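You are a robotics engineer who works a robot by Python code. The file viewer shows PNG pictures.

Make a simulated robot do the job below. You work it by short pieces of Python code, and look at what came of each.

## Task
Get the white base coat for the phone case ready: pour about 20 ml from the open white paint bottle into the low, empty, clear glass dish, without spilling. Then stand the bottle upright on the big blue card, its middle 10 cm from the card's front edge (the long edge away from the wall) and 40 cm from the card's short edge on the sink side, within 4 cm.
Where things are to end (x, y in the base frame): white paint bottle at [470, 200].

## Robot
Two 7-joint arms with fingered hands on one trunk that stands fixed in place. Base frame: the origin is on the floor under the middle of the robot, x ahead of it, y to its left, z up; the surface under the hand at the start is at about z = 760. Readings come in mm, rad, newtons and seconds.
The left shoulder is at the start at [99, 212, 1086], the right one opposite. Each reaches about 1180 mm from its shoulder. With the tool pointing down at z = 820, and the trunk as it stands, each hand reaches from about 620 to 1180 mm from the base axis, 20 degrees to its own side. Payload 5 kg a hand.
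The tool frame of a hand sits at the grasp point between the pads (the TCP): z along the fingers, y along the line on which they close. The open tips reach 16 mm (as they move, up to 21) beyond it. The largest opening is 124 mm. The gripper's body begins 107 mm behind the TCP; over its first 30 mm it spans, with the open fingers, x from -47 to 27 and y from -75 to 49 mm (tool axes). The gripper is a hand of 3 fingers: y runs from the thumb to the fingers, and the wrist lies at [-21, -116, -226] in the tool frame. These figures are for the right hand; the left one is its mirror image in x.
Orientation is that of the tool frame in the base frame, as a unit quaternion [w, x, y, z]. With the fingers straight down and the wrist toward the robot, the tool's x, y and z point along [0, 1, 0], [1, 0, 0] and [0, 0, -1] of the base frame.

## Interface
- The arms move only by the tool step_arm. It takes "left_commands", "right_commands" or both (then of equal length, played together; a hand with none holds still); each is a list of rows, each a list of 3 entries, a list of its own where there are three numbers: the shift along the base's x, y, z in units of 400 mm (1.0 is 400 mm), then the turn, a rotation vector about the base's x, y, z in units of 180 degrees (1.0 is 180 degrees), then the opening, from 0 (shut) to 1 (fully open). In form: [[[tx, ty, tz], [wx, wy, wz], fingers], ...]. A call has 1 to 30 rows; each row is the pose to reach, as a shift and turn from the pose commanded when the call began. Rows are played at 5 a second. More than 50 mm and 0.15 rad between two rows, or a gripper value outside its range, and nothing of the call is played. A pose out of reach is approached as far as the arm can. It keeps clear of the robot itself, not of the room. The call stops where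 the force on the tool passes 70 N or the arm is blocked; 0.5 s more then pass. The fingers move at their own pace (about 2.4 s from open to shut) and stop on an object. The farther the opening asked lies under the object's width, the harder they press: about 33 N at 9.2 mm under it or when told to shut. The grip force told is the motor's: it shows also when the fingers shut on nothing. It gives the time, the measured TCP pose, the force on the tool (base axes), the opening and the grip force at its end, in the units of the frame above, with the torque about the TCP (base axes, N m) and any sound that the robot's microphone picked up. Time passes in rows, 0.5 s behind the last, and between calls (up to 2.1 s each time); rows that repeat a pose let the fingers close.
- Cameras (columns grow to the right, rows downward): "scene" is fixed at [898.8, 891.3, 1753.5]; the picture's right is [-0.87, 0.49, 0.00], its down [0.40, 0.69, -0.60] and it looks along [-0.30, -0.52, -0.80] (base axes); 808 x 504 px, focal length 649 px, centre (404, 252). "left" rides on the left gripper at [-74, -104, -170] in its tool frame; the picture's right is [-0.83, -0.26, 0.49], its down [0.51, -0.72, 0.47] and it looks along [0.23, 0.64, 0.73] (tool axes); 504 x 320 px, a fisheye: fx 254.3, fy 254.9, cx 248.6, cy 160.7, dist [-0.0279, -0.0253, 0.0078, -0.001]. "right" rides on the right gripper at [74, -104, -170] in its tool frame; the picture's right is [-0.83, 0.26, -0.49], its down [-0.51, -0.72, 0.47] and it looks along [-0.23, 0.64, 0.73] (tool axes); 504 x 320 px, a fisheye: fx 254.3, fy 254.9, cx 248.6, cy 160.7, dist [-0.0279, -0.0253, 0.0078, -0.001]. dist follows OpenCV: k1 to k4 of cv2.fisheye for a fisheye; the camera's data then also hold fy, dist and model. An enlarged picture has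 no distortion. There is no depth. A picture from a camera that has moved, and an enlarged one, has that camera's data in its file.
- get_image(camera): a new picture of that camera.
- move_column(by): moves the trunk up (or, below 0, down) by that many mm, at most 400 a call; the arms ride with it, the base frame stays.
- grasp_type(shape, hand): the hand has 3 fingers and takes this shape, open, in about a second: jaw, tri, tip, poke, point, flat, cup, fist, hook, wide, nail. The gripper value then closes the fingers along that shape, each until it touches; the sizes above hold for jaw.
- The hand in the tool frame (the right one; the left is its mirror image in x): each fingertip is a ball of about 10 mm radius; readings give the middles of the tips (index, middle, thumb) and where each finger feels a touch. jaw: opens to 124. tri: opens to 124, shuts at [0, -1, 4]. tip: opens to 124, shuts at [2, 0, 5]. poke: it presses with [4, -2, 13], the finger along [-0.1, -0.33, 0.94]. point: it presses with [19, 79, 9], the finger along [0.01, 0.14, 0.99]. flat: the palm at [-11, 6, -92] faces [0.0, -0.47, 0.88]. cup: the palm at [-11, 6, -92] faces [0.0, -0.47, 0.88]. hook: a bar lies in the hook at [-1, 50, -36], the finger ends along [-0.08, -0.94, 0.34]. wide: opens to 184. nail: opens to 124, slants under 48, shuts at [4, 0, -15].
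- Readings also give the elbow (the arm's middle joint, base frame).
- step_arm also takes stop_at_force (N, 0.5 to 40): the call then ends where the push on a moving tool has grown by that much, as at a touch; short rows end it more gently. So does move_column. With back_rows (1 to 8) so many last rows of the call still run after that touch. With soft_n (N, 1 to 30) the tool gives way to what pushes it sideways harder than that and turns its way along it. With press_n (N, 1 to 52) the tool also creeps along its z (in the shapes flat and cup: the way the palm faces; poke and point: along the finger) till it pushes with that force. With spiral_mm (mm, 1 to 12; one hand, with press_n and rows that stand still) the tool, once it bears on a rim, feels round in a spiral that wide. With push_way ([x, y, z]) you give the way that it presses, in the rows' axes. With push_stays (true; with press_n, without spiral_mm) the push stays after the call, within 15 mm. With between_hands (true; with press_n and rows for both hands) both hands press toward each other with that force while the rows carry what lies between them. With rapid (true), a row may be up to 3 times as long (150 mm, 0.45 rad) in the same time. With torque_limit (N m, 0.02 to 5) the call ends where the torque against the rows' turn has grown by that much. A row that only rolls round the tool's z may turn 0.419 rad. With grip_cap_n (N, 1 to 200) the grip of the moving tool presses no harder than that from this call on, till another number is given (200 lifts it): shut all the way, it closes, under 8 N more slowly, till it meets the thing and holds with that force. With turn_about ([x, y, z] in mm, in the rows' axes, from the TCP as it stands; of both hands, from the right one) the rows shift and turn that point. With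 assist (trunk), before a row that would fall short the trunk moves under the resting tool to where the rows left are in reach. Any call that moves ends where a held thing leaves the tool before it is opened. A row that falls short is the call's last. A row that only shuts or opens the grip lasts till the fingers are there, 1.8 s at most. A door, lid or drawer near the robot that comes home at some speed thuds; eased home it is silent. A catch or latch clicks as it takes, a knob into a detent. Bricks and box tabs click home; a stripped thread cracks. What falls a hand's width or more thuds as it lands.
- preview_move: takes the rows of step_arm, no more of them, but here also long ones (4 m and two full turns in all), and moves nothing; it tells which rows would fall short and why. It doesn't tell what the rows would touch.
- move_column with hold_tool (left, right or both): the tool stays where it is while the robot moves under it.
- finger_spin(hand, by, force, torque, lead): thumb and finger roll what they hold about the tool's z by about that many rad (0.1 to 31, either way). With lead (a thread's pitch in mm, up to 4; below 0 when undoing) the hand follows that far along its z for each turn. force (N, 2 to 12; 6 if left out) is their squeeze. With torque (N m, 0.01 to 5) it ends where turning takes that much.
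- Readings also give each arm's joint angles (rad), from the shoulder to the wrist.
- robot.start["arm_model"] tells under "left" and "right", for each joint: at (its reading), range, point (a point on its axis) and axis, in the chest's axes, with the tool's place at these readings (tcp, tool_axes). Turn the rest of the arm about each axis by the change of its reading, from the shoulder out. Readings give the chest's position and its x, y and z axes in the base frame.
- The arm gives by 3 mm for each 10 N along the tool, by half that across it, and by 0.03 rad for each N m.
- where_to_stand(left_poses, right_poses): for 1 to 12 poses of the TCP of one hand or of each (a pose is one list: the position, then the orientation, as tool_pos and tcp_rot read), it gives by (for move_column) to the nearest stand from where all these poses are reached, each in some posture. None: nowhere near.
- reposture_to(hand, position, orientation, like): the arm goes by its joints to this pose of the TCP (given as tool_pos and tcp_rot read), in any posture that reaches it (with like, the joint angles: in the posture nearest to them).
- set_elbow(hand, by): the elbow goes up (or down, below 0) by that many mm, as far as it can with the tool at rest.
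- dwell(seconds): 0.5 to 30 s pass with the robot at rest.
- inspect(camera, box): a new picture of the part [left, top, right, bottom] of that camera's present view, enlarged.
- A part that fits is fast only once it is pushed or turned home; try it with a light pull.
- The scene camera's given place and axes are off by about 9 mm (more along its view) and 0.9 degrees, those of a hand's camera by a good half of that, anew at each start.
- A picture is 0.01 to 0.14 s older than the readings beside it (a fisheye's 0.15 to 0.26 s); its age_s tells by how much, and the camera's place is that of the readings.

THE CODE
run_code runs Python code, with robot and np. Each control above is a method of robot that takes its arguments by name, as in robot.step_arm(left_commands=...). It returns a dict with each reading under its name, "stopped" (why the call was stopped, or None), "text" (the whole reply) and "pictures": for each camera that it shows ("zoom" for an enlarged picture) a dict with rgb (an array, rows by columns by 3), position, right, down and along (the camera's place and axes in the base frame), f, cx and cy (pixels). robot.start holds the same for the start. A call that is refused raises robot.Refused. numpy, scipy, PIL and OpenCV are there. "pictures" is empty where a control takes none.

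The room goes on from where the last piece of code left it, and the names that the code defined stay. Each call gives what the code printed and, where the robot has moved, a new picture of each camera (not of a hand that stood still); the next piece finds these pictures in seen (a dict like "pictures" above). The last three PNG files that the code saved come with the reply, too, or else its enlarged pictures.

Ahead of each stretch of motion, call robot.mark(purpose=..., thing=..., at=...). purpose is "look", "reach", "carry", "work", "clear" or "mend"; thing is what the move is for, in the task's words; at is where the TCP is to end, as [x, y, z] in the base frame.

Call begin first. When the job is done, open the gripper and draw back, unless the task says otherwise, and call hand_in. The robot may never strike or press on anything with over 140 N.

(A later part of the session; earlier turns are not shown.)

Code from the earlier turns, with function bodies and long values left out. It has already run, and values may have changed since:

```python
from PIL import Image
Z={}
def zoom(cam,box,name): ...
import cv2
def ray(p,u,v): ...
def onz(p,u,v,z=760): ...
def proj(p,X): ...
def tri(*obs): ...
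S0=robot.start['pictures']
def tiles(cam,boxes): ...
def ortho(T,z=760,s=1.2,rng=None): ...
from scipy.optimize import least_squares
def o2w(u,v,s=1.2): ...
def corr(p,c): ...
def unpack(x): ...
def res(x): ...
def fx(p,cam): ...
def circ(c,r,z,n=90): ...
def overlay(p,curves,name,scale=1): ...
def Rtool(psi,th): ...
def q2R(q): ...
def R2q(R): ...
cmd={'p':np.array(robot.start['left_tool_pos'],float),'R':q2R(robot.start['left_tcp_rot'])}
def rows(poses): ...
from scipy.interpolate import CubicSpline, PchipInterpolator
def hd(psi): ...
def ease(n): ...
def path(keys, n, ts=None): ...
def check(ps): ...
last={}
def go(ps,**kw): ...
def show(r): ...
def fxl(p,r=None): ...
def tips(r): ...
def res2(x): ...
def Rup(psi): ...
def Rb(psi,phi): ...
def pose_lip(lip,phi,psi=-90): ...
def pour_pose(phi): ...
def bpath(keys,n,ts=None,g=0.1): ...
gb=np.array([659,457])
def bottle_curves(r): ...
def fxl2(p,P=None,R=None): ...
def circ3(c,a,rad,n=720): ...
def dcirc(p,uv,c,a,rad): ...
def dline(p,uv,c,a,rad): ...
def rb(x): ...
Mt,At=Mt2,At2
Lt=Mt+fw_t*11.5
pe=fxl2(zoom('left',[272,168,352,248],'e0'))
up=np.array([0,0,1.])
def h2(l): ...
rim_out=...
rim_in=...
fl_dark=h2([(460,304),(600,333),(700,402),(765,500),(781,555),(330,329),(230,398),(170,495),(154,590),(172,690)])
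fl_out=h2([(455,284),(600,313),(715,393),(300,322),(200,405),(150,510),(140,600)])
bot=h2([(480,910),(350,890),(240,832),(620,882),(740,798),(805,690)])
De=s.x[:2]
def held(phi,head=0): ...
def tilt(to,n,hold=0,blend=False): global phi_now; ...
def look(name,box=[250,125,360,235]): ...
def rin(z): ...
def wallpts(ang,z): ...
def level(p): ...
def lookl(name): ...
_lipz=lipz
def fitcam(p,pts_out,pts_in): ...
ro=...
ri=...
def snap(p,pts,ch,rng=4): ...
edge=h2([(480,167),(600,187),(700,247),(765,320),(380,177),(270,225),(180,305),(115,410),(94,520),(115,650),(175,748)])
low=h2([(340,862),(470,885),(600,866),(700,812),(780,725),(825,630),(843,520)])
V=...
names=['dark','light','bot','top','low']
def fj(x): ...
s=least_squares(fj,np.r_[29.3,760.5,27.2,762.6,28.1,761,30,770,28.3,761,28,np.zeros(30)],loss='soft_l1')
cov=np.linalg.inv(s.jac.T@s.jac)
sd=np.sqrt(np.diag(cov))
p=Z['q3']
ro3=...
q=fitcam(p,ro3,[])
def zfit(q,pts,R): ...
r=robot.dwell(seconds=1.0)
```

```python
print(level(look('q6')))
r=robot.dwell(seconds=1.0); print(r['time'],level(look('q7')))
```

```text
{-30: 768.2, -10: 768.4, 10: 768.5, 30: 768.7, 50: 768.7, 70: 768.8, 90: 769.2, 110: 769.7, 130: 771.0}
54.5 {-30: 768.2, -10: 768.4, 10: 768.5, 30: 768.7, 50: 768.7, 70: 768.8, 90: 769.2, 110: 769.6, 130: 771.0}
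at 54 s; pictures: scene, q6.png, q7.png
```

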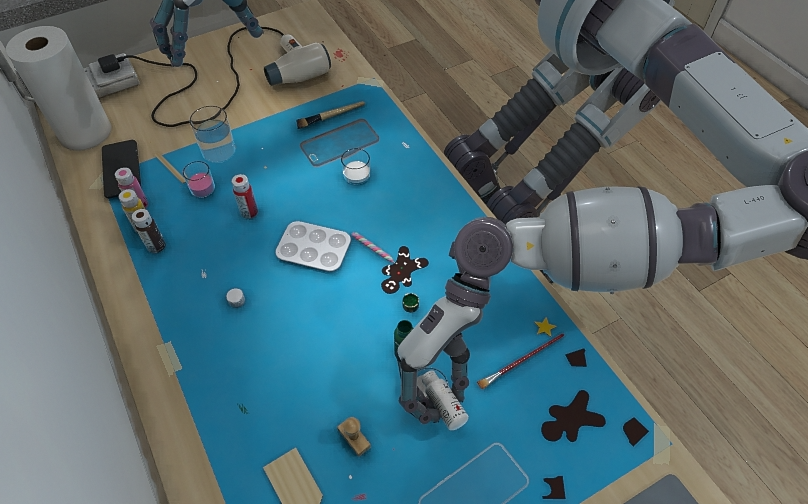

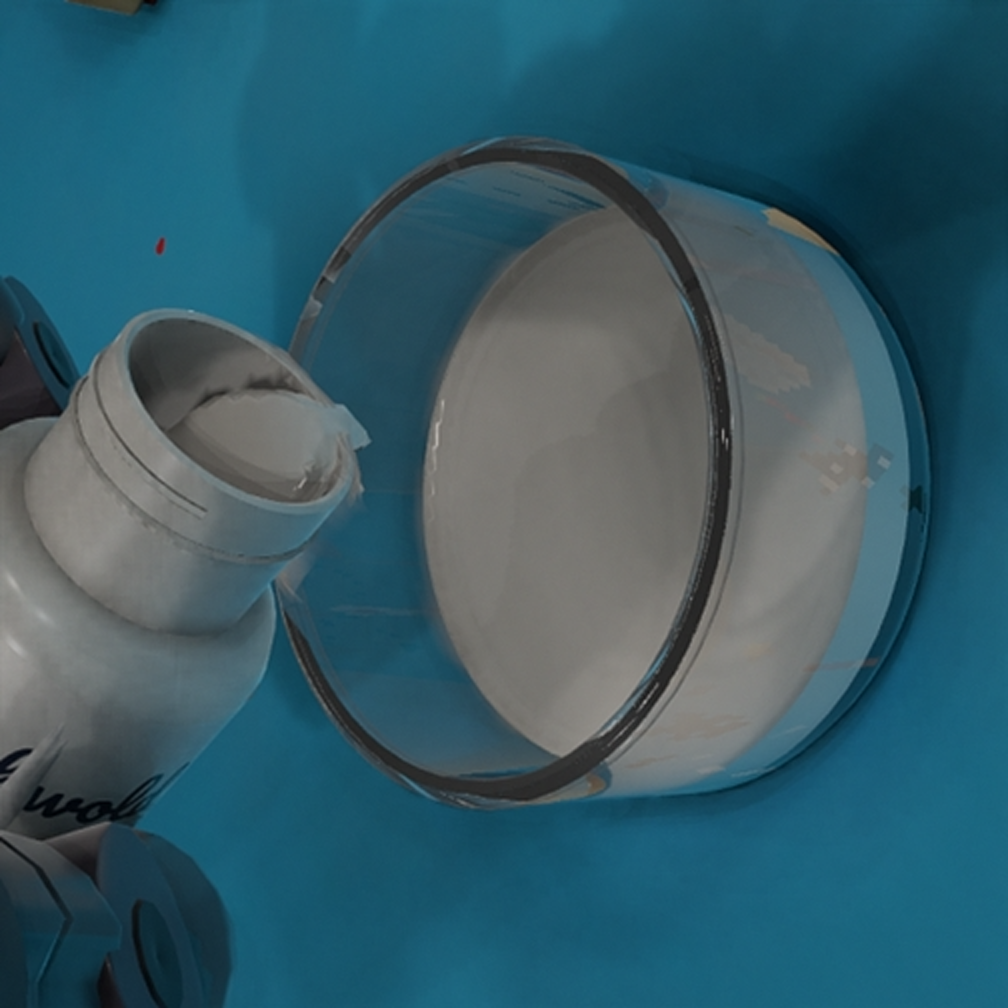

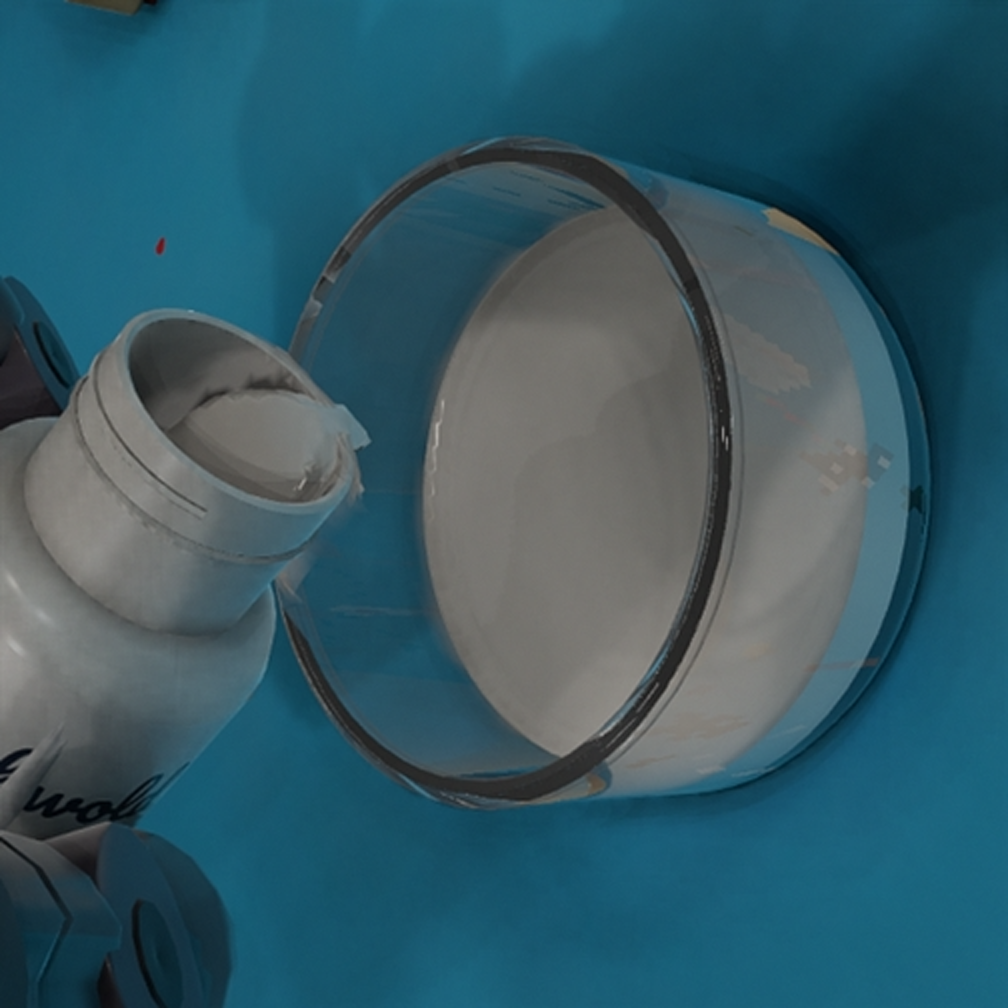

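```python
r=tilt(95.5,4); print(r['time'],level(look('q8')))
r=robot.dwell(seconds=0.8); print(r['time'],level(look('q9')))
```

```text
55.5 {-30: 772.6, -10: 771.3, 10: 771.0, 30: 770.9, 50: 770.7, 70: 771.1, 90: 769.9, 110: 770.9, 130: 775.3}
57.0 {-30: 772.1, -10: 771.8, 10: 771.9, 30: 771.8, 50: 771.9, 70: 772.1, 90: 771.4, 110: 772.2, 130: 773.6}
at 57 s; pictures: scene, q8.png, q9.png
```

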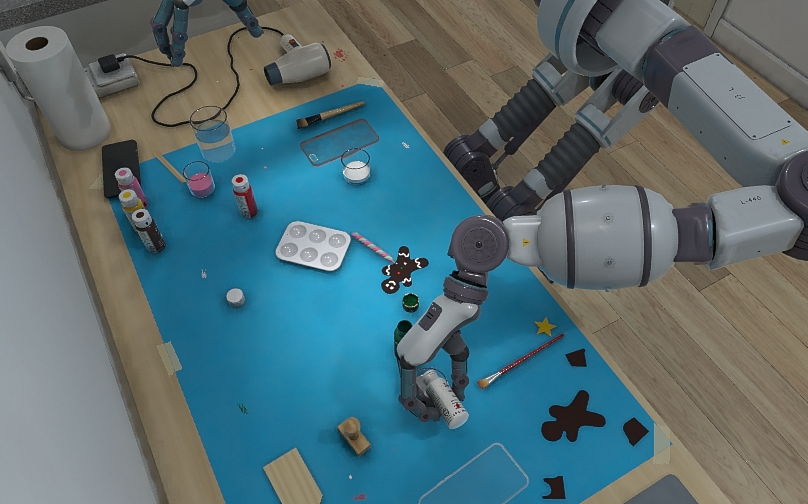

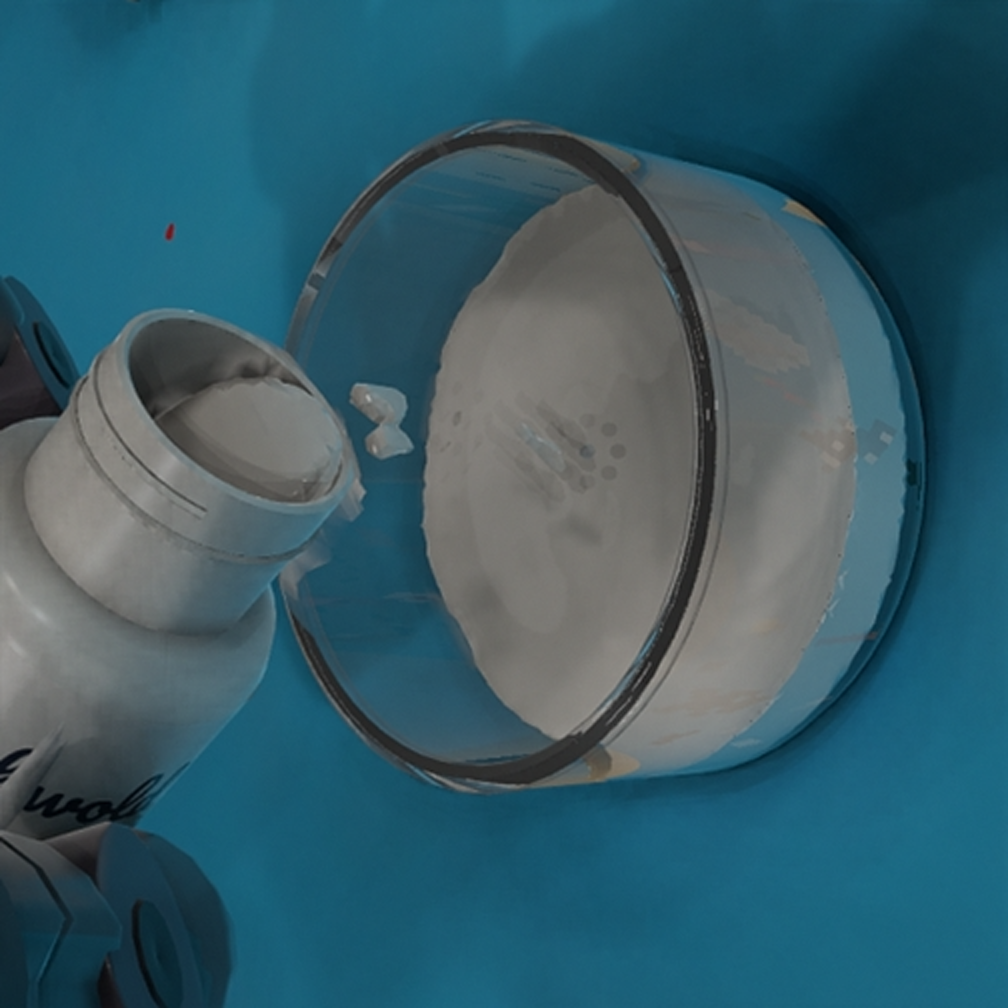

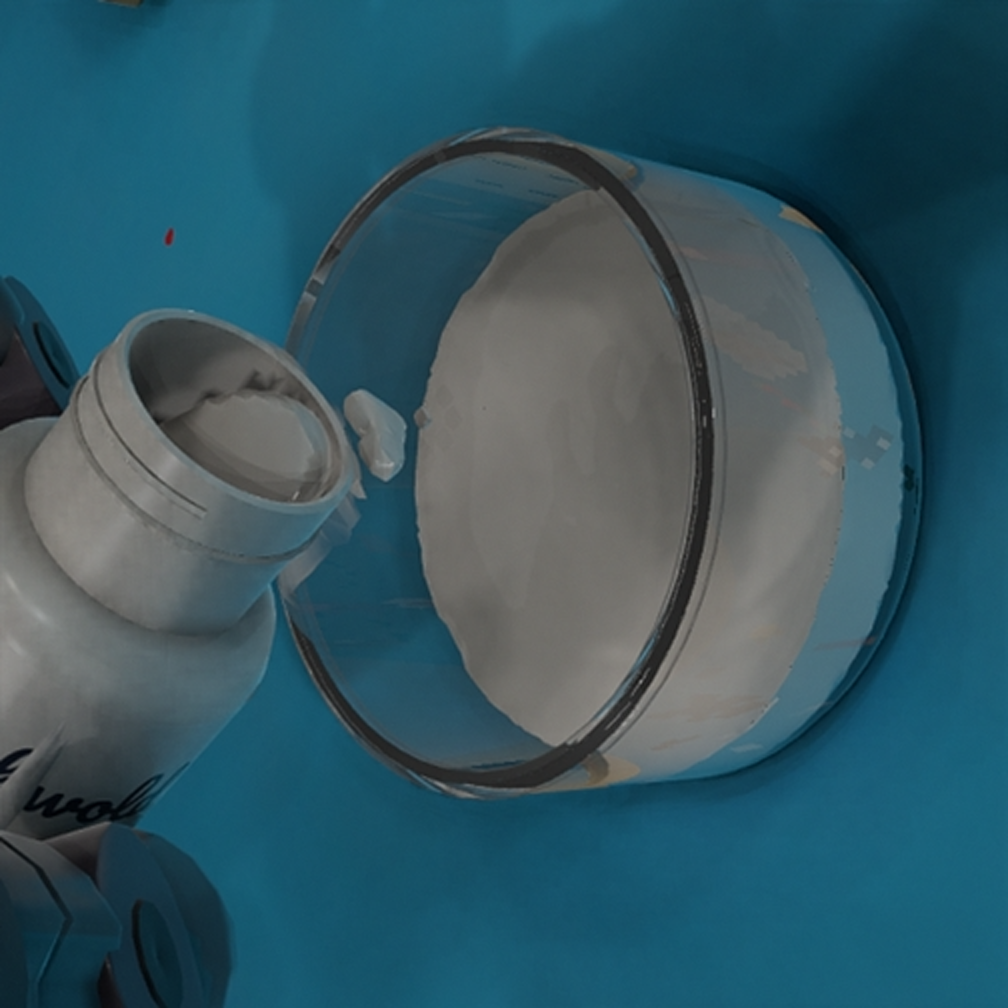

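```python
def lipz(phi): return _lipz(phi)+3
LY=536
robot.mark(purpose='work',thing='white paint bottle',at=list(map(float,pour_pose(58)[0])))
r=tilt(58,8,blend=True); show(r)
look('q10',[275,165,350,240]);
```

```text
time: 59.2
left_tool_pos: [658.2, 581.5, 813.4]
left_tcp_rot: [0.018, 0.713, 0.701, -0.011]
left_wrist_force: [0.7, -0.9, -0.8]
left_wrist_torque: [0.0, -0.01, 0.0]
left_finger_gap: 29.4
left_grip_force: 14.6
left_shape: jaw
left_fingertips: [[-7.8, 21.2, 3.9], [14.7, 24.9, 3.9], [0.4, -23.3, 3.3]]
left_touch: [[-6.6, 14.9, 1.3], [13.4, 18.1, 5.1], [0.4, -14.6, 2.1]]
left_joint angles: [-0.166, 1.484, 0.737, 1.885, 1.351, -0.888, 0.304]
left_elbow: [106.5, 691.4, 1055.6]
left joints allow a turn about the tool's z of: [3.142, -2.618]
trunk travel left (down, up): [-275.0, 288.0]
chest position: [81.7, 1.3, 1100.9]
chest axes: [[0.8083, 0.0, -0.5888], [-0.0001, 1.0, 0.0], [0.5888, 0.0001, 0.8083]]
at 59 s; pictures: scene, left, q10.png
```

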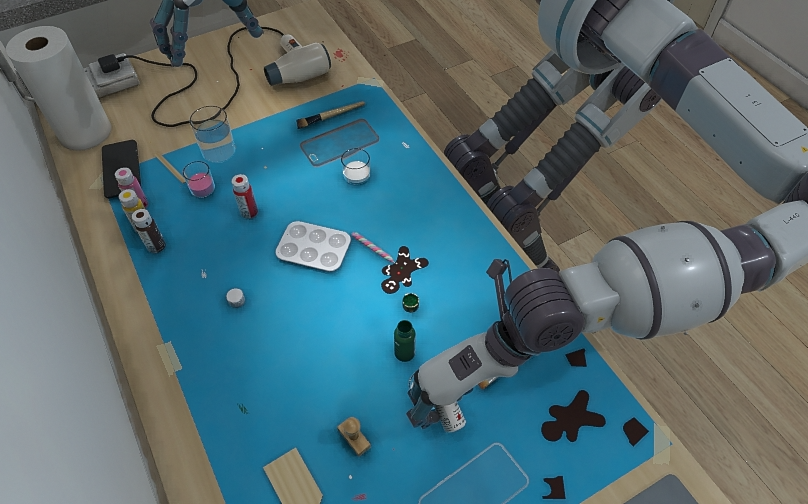

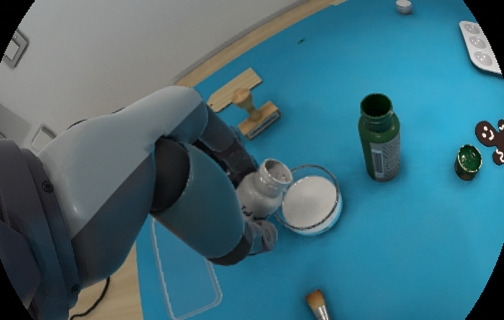

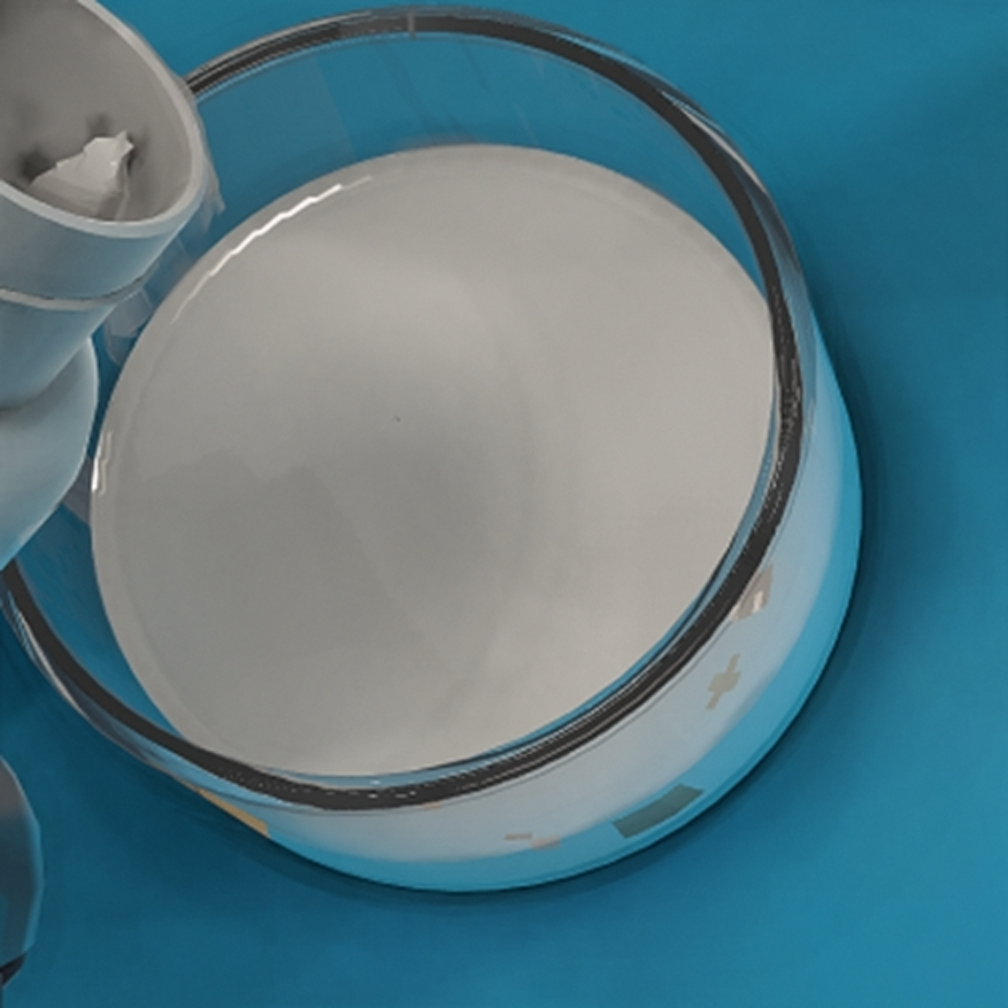

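```python
pq=look('q11',[275,163,350,238])
def edges(p):
    # far-side outer rim edge and paint edge by colour, along radial lines in the picture
    im=cv2.GaussianBlur(p['rgb'],(3,3),0).astype(np.float32); ratio=im[...,0]/(im[...,2]+1)
    c=proj(p,[*De,770])[0]; pe_,ro_=[],[]
    for a in np.radians(np.r_[np.arange(-120,-44,6),np.arange(150,196,6)]):
        t=np.arange(60,260,0.25); u=(c[0]+t*np.cos(a)).astype(np.float32); v=(c[1]+t*np.sin(a)).astype(np.float32)
        s=cv2.remap(ratio,u[None],v[None],cv2.INTER_LINEAR)[0]; i=np.argmax(s<0.72); pe_.append((u[i],v[i]))
    c=proj(p,[*De,788])[0]
    for a in np.radians(np.r_[np.arange(-115,-20,8)]):
        t=np.arange(250,120,-0.25); u=(c[0]+t*np.cos(a)).astype(np.float32); v=(c[1]+t*np.sin(a)).astype(np.float32)
        s=cv2.remap(ratio,u[None],v[None],cv2.INTER_LINEAR,borderMode=cv2.BORDER_REPLICATE)[0]; i=np.argmax(s>0.5); ro_.append((u[i],v[i]))
    gray=im.mean(2)
    for a in np.radians(np.r_[np.arange(30,135,8)]):
        t=np.arange(250,120,-0.25); u=(c[0]+t*np.cos(a)).astype(np.float32); v=(c[1]+t*np.sin(a)).astype(np.float32)
        s=cv2.remap(im[...,2],u[None],v[None],cv2.INTER_LINEAR)[0]; i=np.argmin(s); j=i
        while j>0 and s[j]<85: j-=1
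        ro_.append((u[j],v[j]))
    return pe_,ro_
for n in ('p12','q10','q11'):
    p=Z[n]; e,ro_=edges(p)
    def f(x):
        q=dict(p); q['position']=p['position']+x[:3]
        return [dcirc(q,uv,np.array([*De,788]),up,32) for uv in ro_]+[dcirc(q,uv,np.array([*De,x[3]]),up,rin(x[3])) for uv in e]+list(x[:3]*0.05)
    s=least_squares(f,[0,0,0,770],loss='soft_l1',f_scale=0.15); print(n,s.x,np.median(np.abs(s.fun)))
```

```text
p12 [  1.273  -2.169  -1.573 769.394] 0.05199181807193121
q10 [ -1.345  -0.401  -1.239 770.857] 0.06590717325101605
q11 [ -0.999  -0.756  -1.109 770.906] 0.05931225154308694
at 60 s; pictures: q11.png
```

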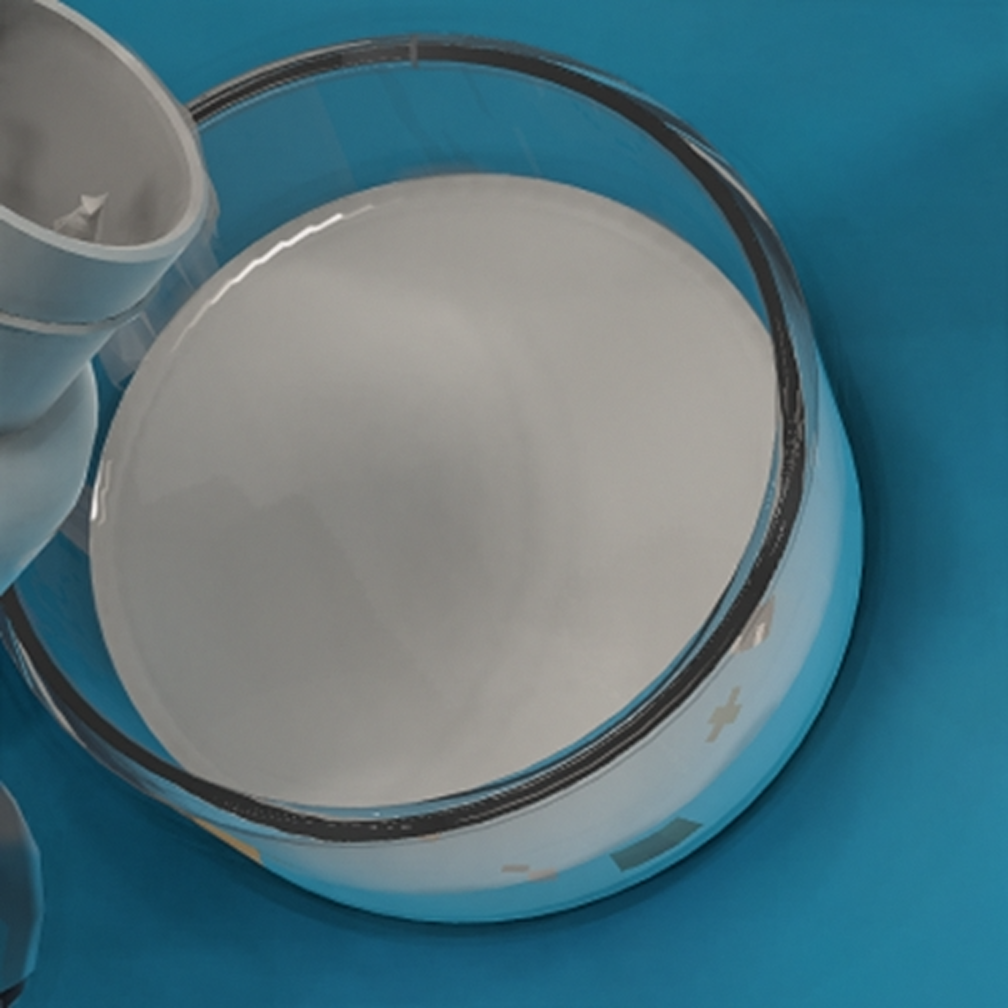

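```python
PSF=-98.
Rf=Rb(PSF,0); bot_t=Mt-At*91.5
PF=np.array([470,200,760.7])-Rf.apply(bot_t); print(PF)
p0=cmd['p'].copy()
keys=[[*p0,-90,58],[654,570,858,-90,32],[615,540,912,-91,8],[535,400,915,-94,0],[PF[0]+6,PF[1]+25,868,PSF,0],[PF[0],PF[1],PF[2]+14,PSF,0]]
ps=bpath(keys,28); check(ps)
tl=np.array(last['left_fingertips'])
for p,R,g in ps[::2]:
    pts=np.vstack([p+R.apply(bot_t),p+R.apply(tl),p+R.apply([[20,60,-45],[-10,60,-45]])])
    d=np.hypot(np.maximum(np.linalg.norm(pts[:,:2]-gb,axis=1)-19,0),np.maximum(pts[:,2]-854,0))
    print(p.round(),'lip',(p+R.apply(Lt)).round(),'bottom',pts[0].round(),'green',d.min().round())
out=PF-hd(PSF)*80+[0,0,40]
print(robot.preview_move(left_commands=rows(ps+[(PF,Rf,.1),(out,Rf,.6)]))['text'])
```

```text
[465.654 196.253 803.257]
max step 44.91480771961994 0.16610647640041307
[658. 581. 815.] lip [661. 536. 835.] bottom [661. 619. 795.] green 99.0
[658. 581. 818.] lip [661. 537. 841.] bottom [661. 618. 797.] green 98.0
[657. 580. 827.] lip [661. 538. 853.] bottom [661. 615. 802.] green 97.0
[656. 575. 842.] lip [660. 538. 875.] bottom [660. 606. 813.] green 92.0
[651. 566. 869.] lip [654. 538. 909.] bottom [655. 590. 833.] green 84.0
[620. 545. 910.] lip [624. 530. 957.] bottom [624. 556. 869.] green 87.0
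[582. 493. 914.] lip [585. 483. 962.] bottom [586. 499. 872.] green 65.0
[541. 413. 915.] lip [544. 406. 964.] bottom [545. 417. 872.] green 76.0
[510. 338. 909.] lip [513. 331. 958.] bottom [514. 342. 867.] green 113.0
[487. 271. 893.] lip [490. 264. 942.] bottom [491. 275. 850.] green 167.0
[474. 229. 874.] lip [477. 222. 923.] bottom [478. 233. 831.] green 205.0
[469. 210. 853.] lip [471. 202. 902.] bottom [473. 214. 810.] green 222.0
[467. 201. 832.] lip [469. 194. 881.] bottom [471. 205. 790.] green 231.0
[466. 197. 821.] lip [469. 190. 870.] bottom [470. 201. 778.] green 235.0
every row is in reach
left fingertips at the last pose, as now bent (base frame): [[497.0, 265.0, 849.0], [503.0, 276.0, 829.0], [454.0, 276.0, 841.0]]
at 60 s; pictures: scene
```

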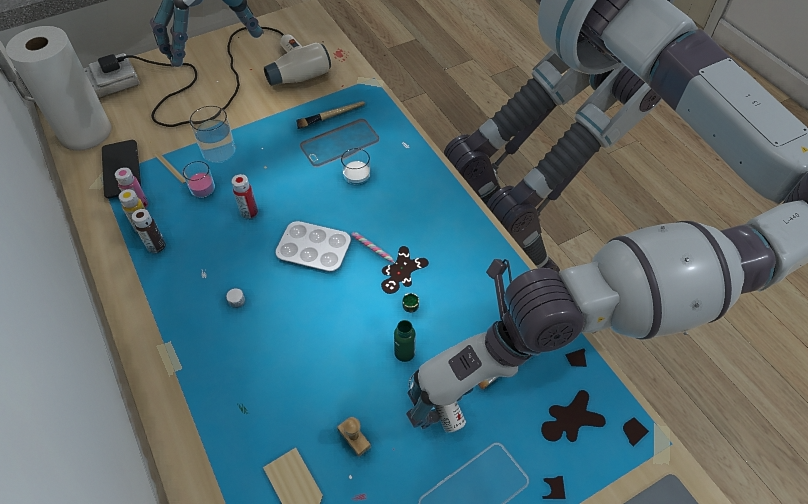

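```python
K=np.array(keys,float)
d=np.maximum(np.linalg.norm(np.diff(K[:,:3],axis=0),axis=1),np.linalg.norm(np.diff(K[:,3:5],axis=0),axis=1)*5)
ps=bpath(keys,30,ts=np.r_[0,np.cumsum(d)]/d.sum()); check(ps)
robot.mark(purpose='carry',thing='white paint bottle',at=list(map(float,PF)))
r=go(ps); show(r)
pa=fxl2(zoom('left',[230,145,310,225],'f1'))
uv=proj(fx(S0['scene'],'scene'),cmd['p'])[0]; print(uv)
pb=fx(zoom('scene',[int(uv[0]-45),int(uv[1]-45),int(uv[0]+45),int(uv[1]+35)],'f2'),'scene')
c=cmd['p']+cmd['R'].apply(Mt); a=cmd['R'].apply(At)
cur=[circ3(c,a,12,40),circ3(c-a*22,a,17.5,40),circ3(c-a*90,a,17.5,40)]
overlay(pa,cur,'f1',1.6); overlay(pb,cur,'f2',1.4);
zoom('scene',[380,340,500,450],'f3');
```

```text
max step 47.010778512368105 0.13964081031691422
time: 66.5
left_tool_pos: [464.7, 197.7, 818.2]
left_tcp_rot: [0.335, 0.655, 0.564, -0.375]
left_wrist_force: [0.8, -0.4, -0.2]
left_wrist_torque: [0.01, -0.04, -0.03]
left_finger_gap: 29.4
left_grip_force: 13.9
left_shape: jaw
left_fingertips: [[-7.8, 21.2, 3.9], [14.7, 24.9, 3.9], [0.4, -23.3, 3.3]]
left_touch: [[-6.2, 16.2, 1.2], [14.2, 18.1, 4.9], [0.3, -15.2, 2.5]]
left_joint angles: [-0.375, 1.335, 0.56, 2.431, 1.988, -0.319, 0.298]
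left_elbow: [37.5, 679.9, 1009.1]
left joints allow a turn about the tool's z of: [0.0, 0.0]
trunk travel left (down, up): [-275.0, 288.0]
chest position: [82.9, 0.9, 1097.2]
chest axes: [[0.8064, 0.0, -0.5914], [0.0, 1.0, 0.0], [0.5914, 0.0, 0.8064]]
f1 (504, 504, 3) {'position': array([378. , 321.3, 964.8]), 'right': array([-0.384, -0.792,  0.475]), 'down': array([-0.726, -0.059, -0.685]), 'along': array([ 0.571, -0.608, -0.552]), 'f': 1535.7, 'cx': 115.4, 'cy': 97.1, 'age_s': 0.234}
[425.353 187.969]
f2 (504, 808, 3) {'position': array([ 898.8,  891.3, 1753.5]), 'right': array([-0.869,  0.495,  0.   ]), 'down': array([ 0.395,  0.694, -0.601]), 'along': array([-0.297, -0.523, -0.799]), 'f': 4091.5, 'cx': 271.7, 'cy': 693.0, 'age_s': 0.088}
f3 (504, 808, 3) {'position': array([ 898.8,  891.3, 1753.5]), 'right': array([-0.869,  0.495,  0.   ]), 'down': array([ 0.395,  0.694, -0.601]), 'along': array([-0.297, -0.523, -0.799]), 'f': 2975.6, 'cx': 239.1, 'cy': -403.2, 'age_s': 0.088}
at 66 s; pictures: scene, left, f1.png, f2.png, f3.png
```

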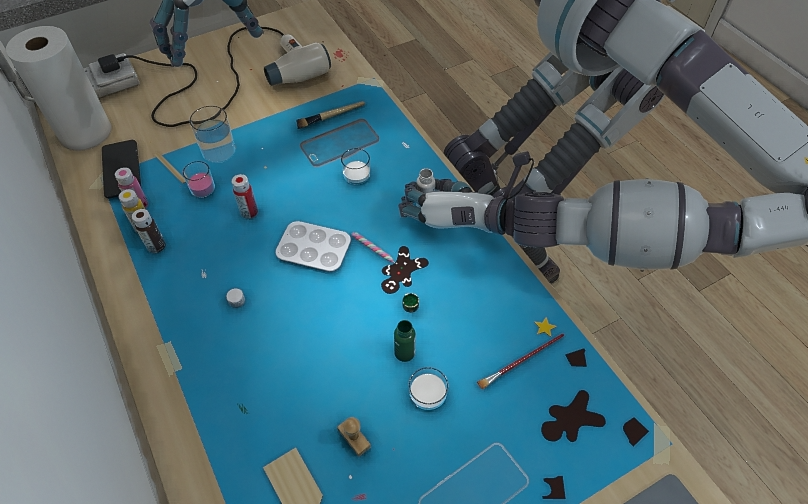

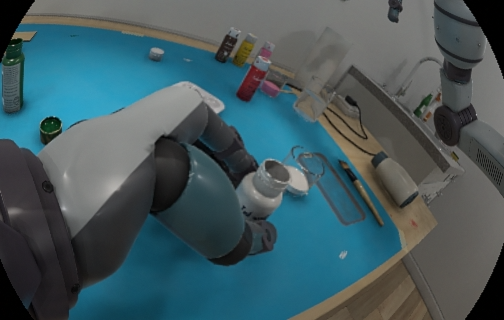

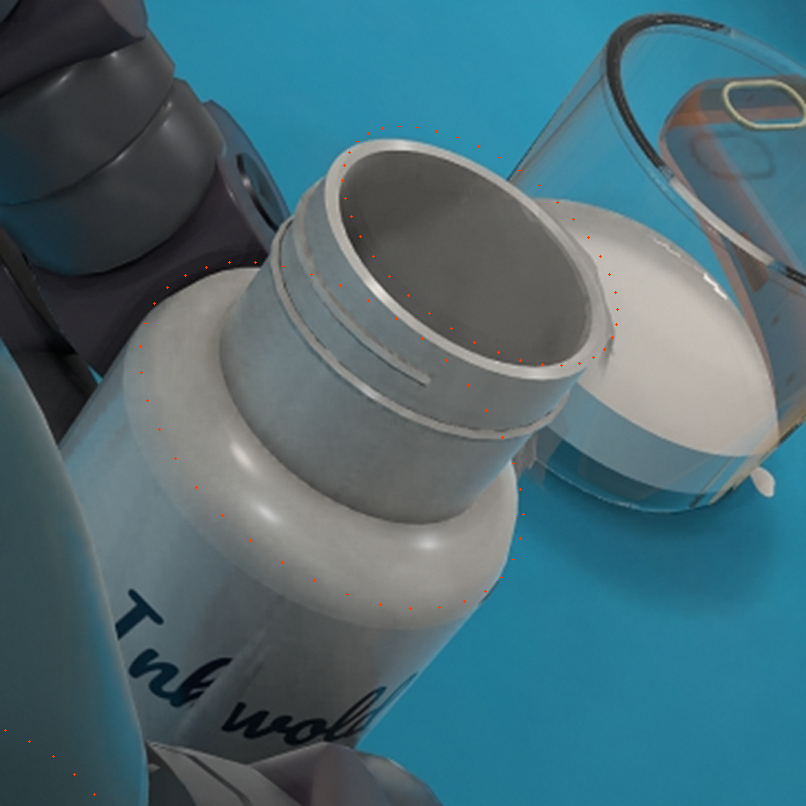

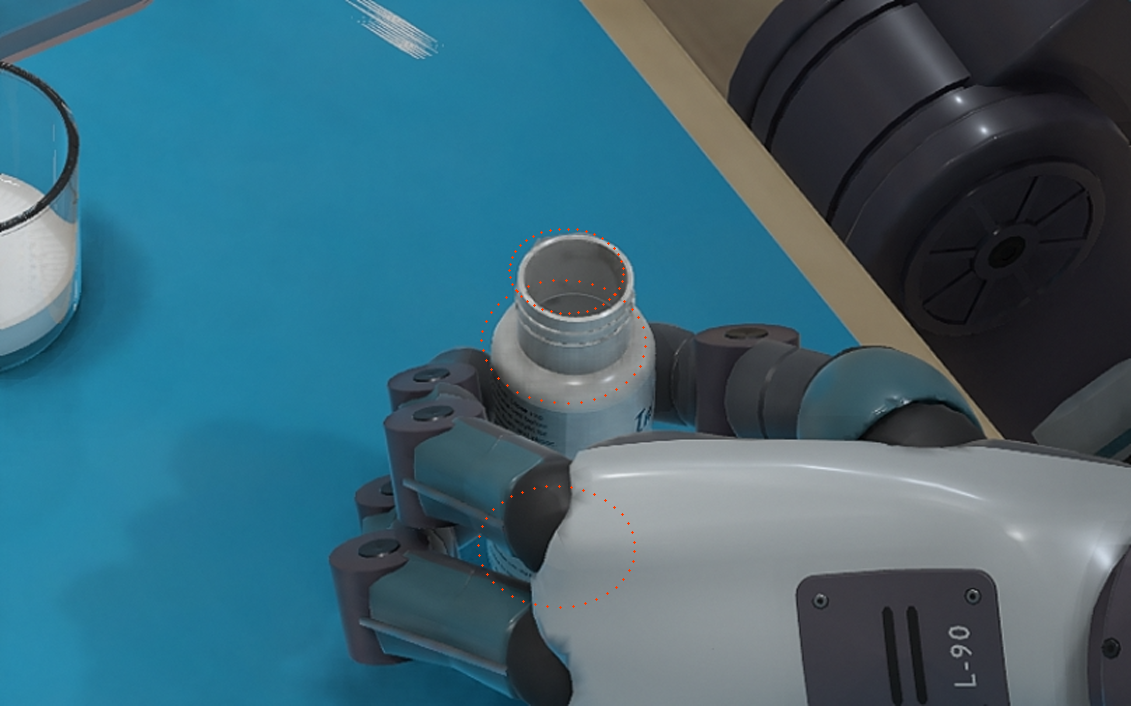

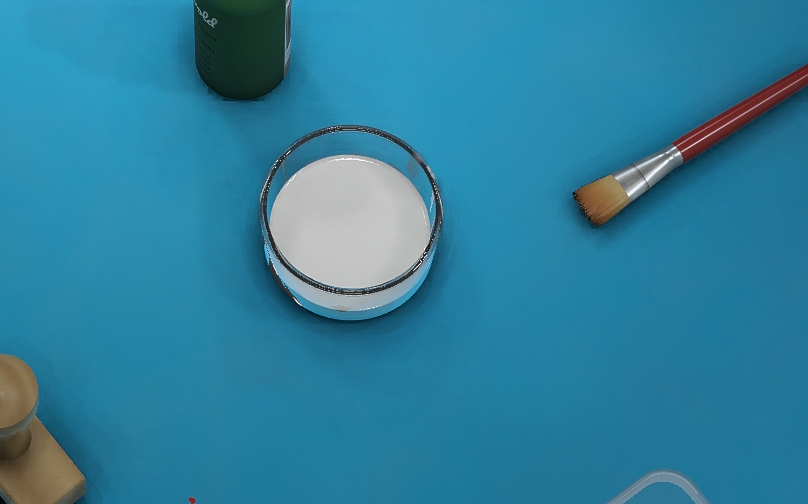

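```python
robot.mark(purpose='carry',thing='white paint bottle',at=list(map(float,PF)))
ps=[(np.array([PF[0],PF[1],PF[2]+dz]),Rf,.1) for dz in (10,6,3,1,-1,-3,-5)]
r=go(ps,stop_at_force=3); show(r)
```

```text
STOPPED stopped in row 6 (left hand): the force on the tool changed by as much as was asked; the commanded pose now lies on the row's line, as far along as the tool got
time: 68.2
left_tool_pos: [465.4, 195.4, 805.2]
left_tcp_rot: [0.335, 0.655, 0.564, -0.375]
left_wrist_force: [0.9, -0.1, 1.2]
left_wrist_torque: [0.03, -0.04, 0.02]
left_finger_gap: 29.6
left_grip_force: 13.8
left_shape: jaw
left_fingertips: [[-7.8, 21.2, 3.9], [14.7, 24.9, 3.9], [-0.2, -22.7, 3.3]]
left_touch: [[-6.5, 14.1, 1.1], [13.4, 18.6, 5.1], [0.4, -15.2, 1.5]]
left_joint angles: [-0.349, 1.344, 0.499, 2.419, 2.007, -0.297, 0.251]
left_elbow: [43.6, 681.6, 1009.5]
left joints allow a turn about the tool's z of: [3.665, 0.0]
trunk travel left (down, up): [-273.0, 290.0]
chest position: [82.7, 0.8, 1097.2]
chest axes: [[0.8065, 0.0, -0.5912], [0.0, 1.0, 0.0001], [0.5912, -0.0001, 0.8065]]
stopped in row 6 (left hand): the force on the tool changed by as much as was asked; the commanded pose now lies on the row's line, as far along as the tool got
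at 68 s; pictures: scene, left
```

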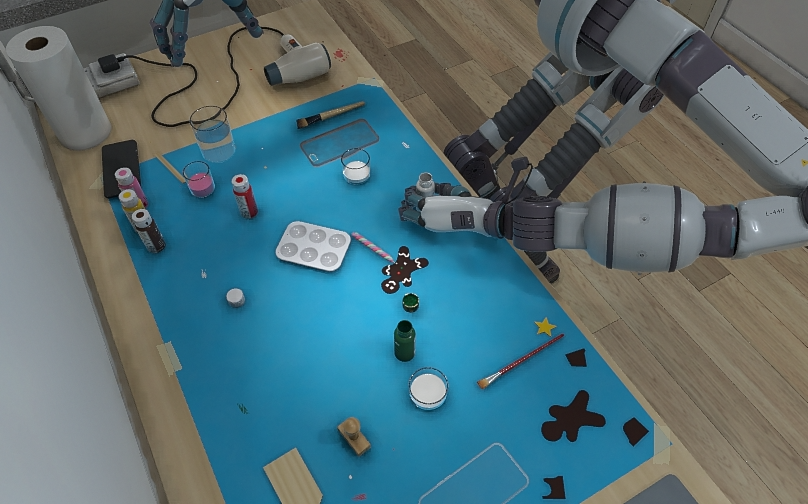

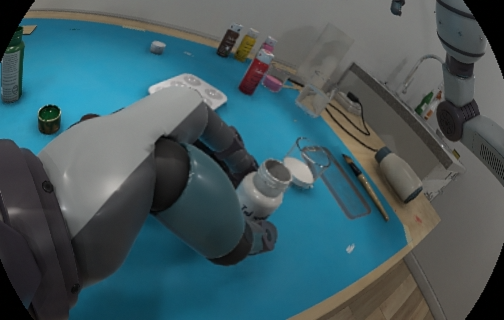

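```python
p0=cmd['p'].copy(); Rr=cmd['R']
END=p0-hd(PSF)*135+[10,0,135]
robot.mark(purpose='clear',thing='white paint bottle',at=list(map(float,END)))
ps=[(p0,Rr,g) for g in (.27,.35,.43,.51,.58)]
Q=PchipInterpolator([0,.3,1],[np.r_[p0,.6],np.r_[p0-hd(PSF)*55+[0,0,20],.72],np.r_[END,1.]])(ease(11))
ps+=[(q[:3],Rr,float(min(q[3],1))) for q in Q]; check(ps)
pv=robot.preview_move(left_commands=rows(ps))['text']; print(pv)
if 'every row is in reach' in pv:
    r=go(ps); show(r)
    pb=fx(zoom('scene',[380,150,470,230],'g1'),'scene')
    pa=fxl2(zoom('left',[230,130,350,250],'g2'))
    T=[470,200]; cur=[circ(T,12,852.3,30),circ(T,17.5,762,30)]
    overlay(pb,cur,'g1',1.4); overlay(pa,cur,'g2',1.6)
```

```text
max step 31.996242334849892 0.0
every row is in reach
left fingertips at the last pose, as now bent (base frame): [[515.0, 320.0, 945.0], [521.0, 330.0, 925.0], [472.0, 330.0, 939.0]]
time: 73.8
left_tool_pos: [494.3, 329.0, 938.6]
left_tcp_rot: [0.335, 0.655, 0.564, -0.375]
left_wrist_force: [-0.9, 0.3, 0.1]
left_wrist_torque: [0.02, 0.01, -0.01]
left_finger_gap: 116.6
left_grip_force: 0.0
left_shape: jaw
left_fingertips: [[-8.7, 69.8, 4.1], [16.7, 71.5, 5.1], [-0.5, -72.2, 2.0]]
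left_joint angles: [-0.264, 1.157, 0.944, 2.255, 2.22, -0.852, 0.304]
left_elbow: [-17.3, 660.2, 964.9]
left joints allow a turn about the tool's z of: [3.316, -2.793]
trunk travel left (down, up): [-273.0, 290.0]
chest position: [83.0, -0.6, 1096.9]
chest axes: [[0.8069, 0.0, -0.5907], [0.0, 1.0, 0.0], [0.5907, 0.0, 0.8069]]
g1 (504, 808, 3) {'position': array([ 898.8,  891.3, 1753.5]), 'right': array([-0.869,  0.495,  0.   ]), 'down': array([ 0.395,  0.694, -0.601]), 'along': array([-0.297, -0.523, -0.799]), 'f': 4091.5, 'cx': 271.7, 'cy': 642.6, 'age_s': 0.072}
g2 (504, 504, 3) {'position': array([ 404.9,  454.6, 1086.7]), 'right': array([-0.384, -0.793,  0.474]), 'down': array([-0.727, -0.057, -0.684]), 'along': array([ 0.57 , -0.607, -0.554]), 'f': 963.5, 'cx': 73.9, 'cy': 125.1, 'age_s': 0.219}
at 74 s; pictures: scene, left, g1.png, g2.png
```

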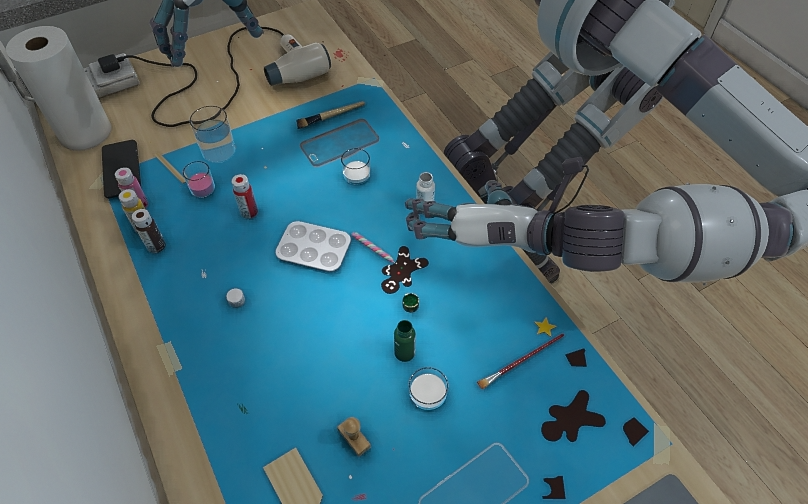

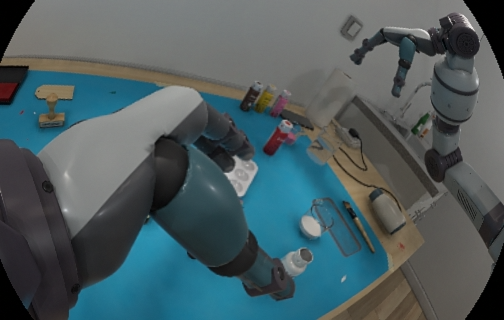

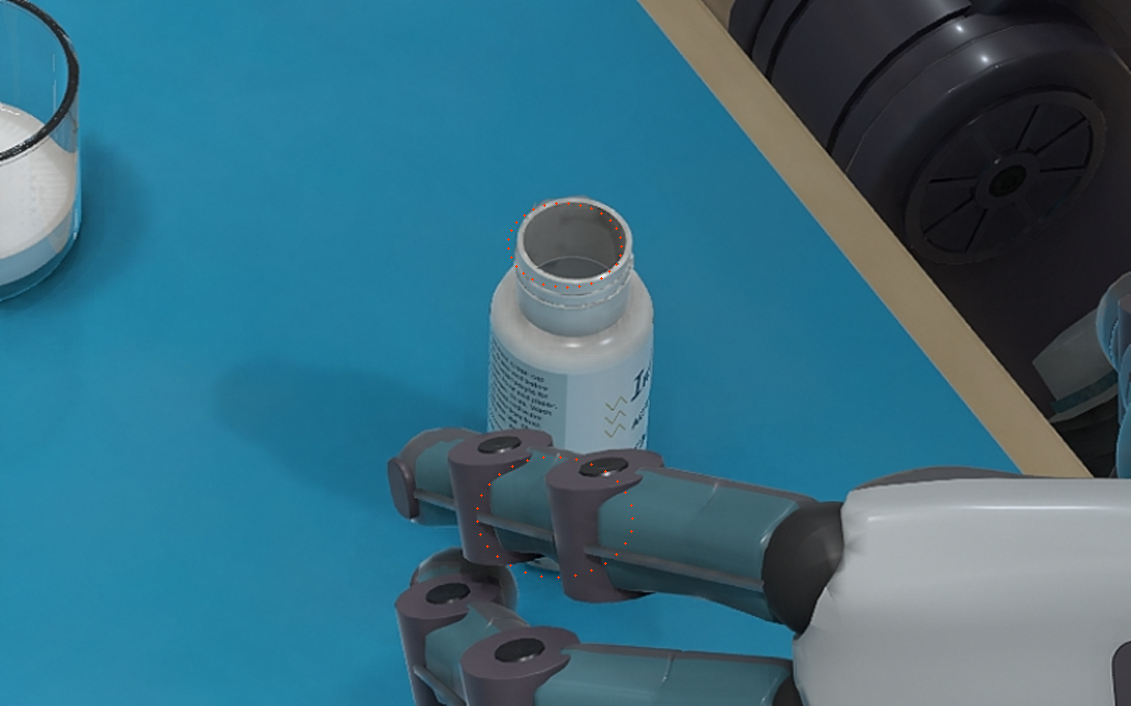

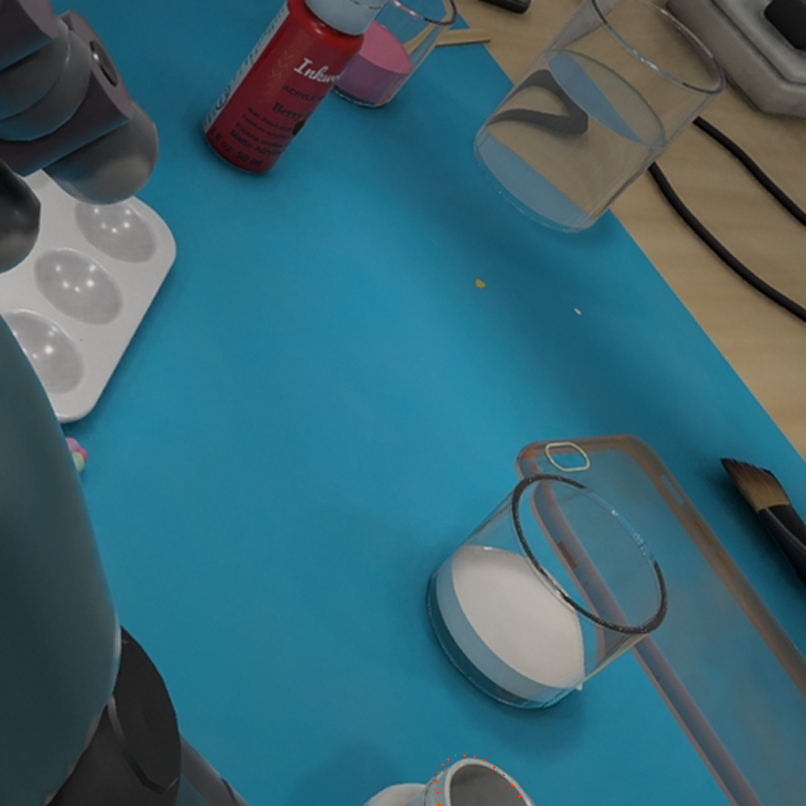

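```python
print('bottle',onz(pb,574/1.4,241/1.4,852.3))
TS2=tiles('scene',[[x,y,x+202,y+126] for x in range(60,600,140) for y in range(0,379,94)])
OS2=ortho(TS2); Image.fromarray(OS2).save('os2.png')
zoom('left',[265,230,335,300],'g3');
```

```text
bottle [467.639 200.139 852.3  ]
g3 (504, 504, 3) {'position': array([ 404.9,  454.6, 1086.7]), 'right': array([-0.384, -0.793,  0.474]), 'down': array([-0.727, -0.057, -0.684]), 'along': array([ 0.57 , -0.607, -0.554]), 'f': 1358.6, 'cx': -68.2, 'cy': -380.6, 'age_s': 0.219}
at 74 s; pictures: os2.png, g3.png
```

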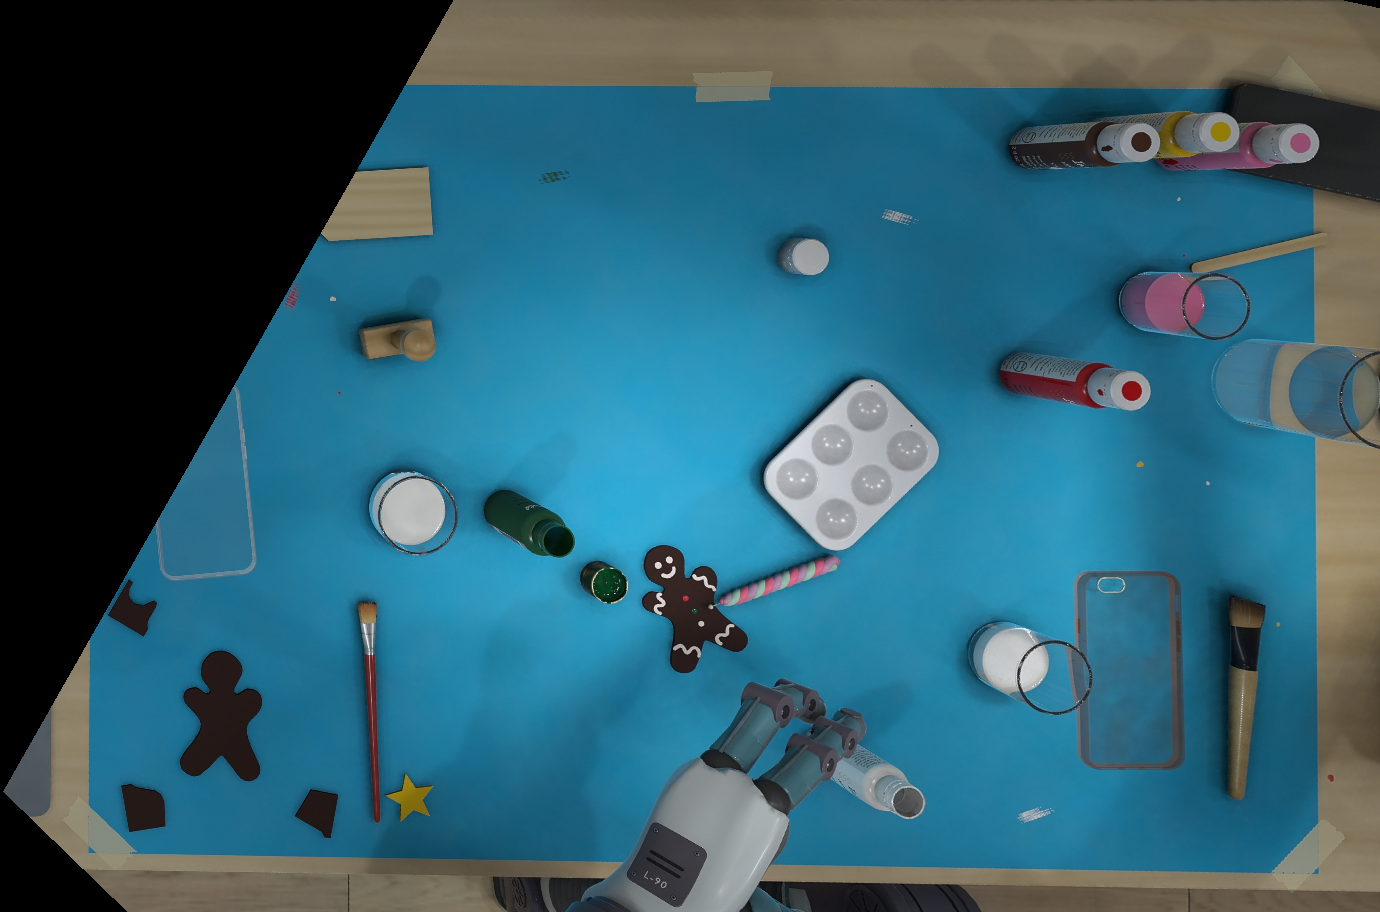

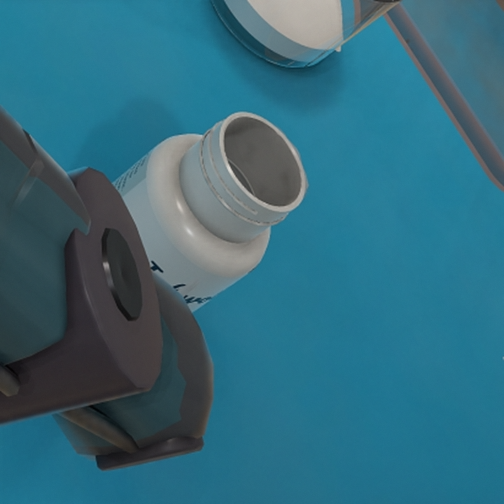

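Request:
hand_in()

```text
Handed in.
```

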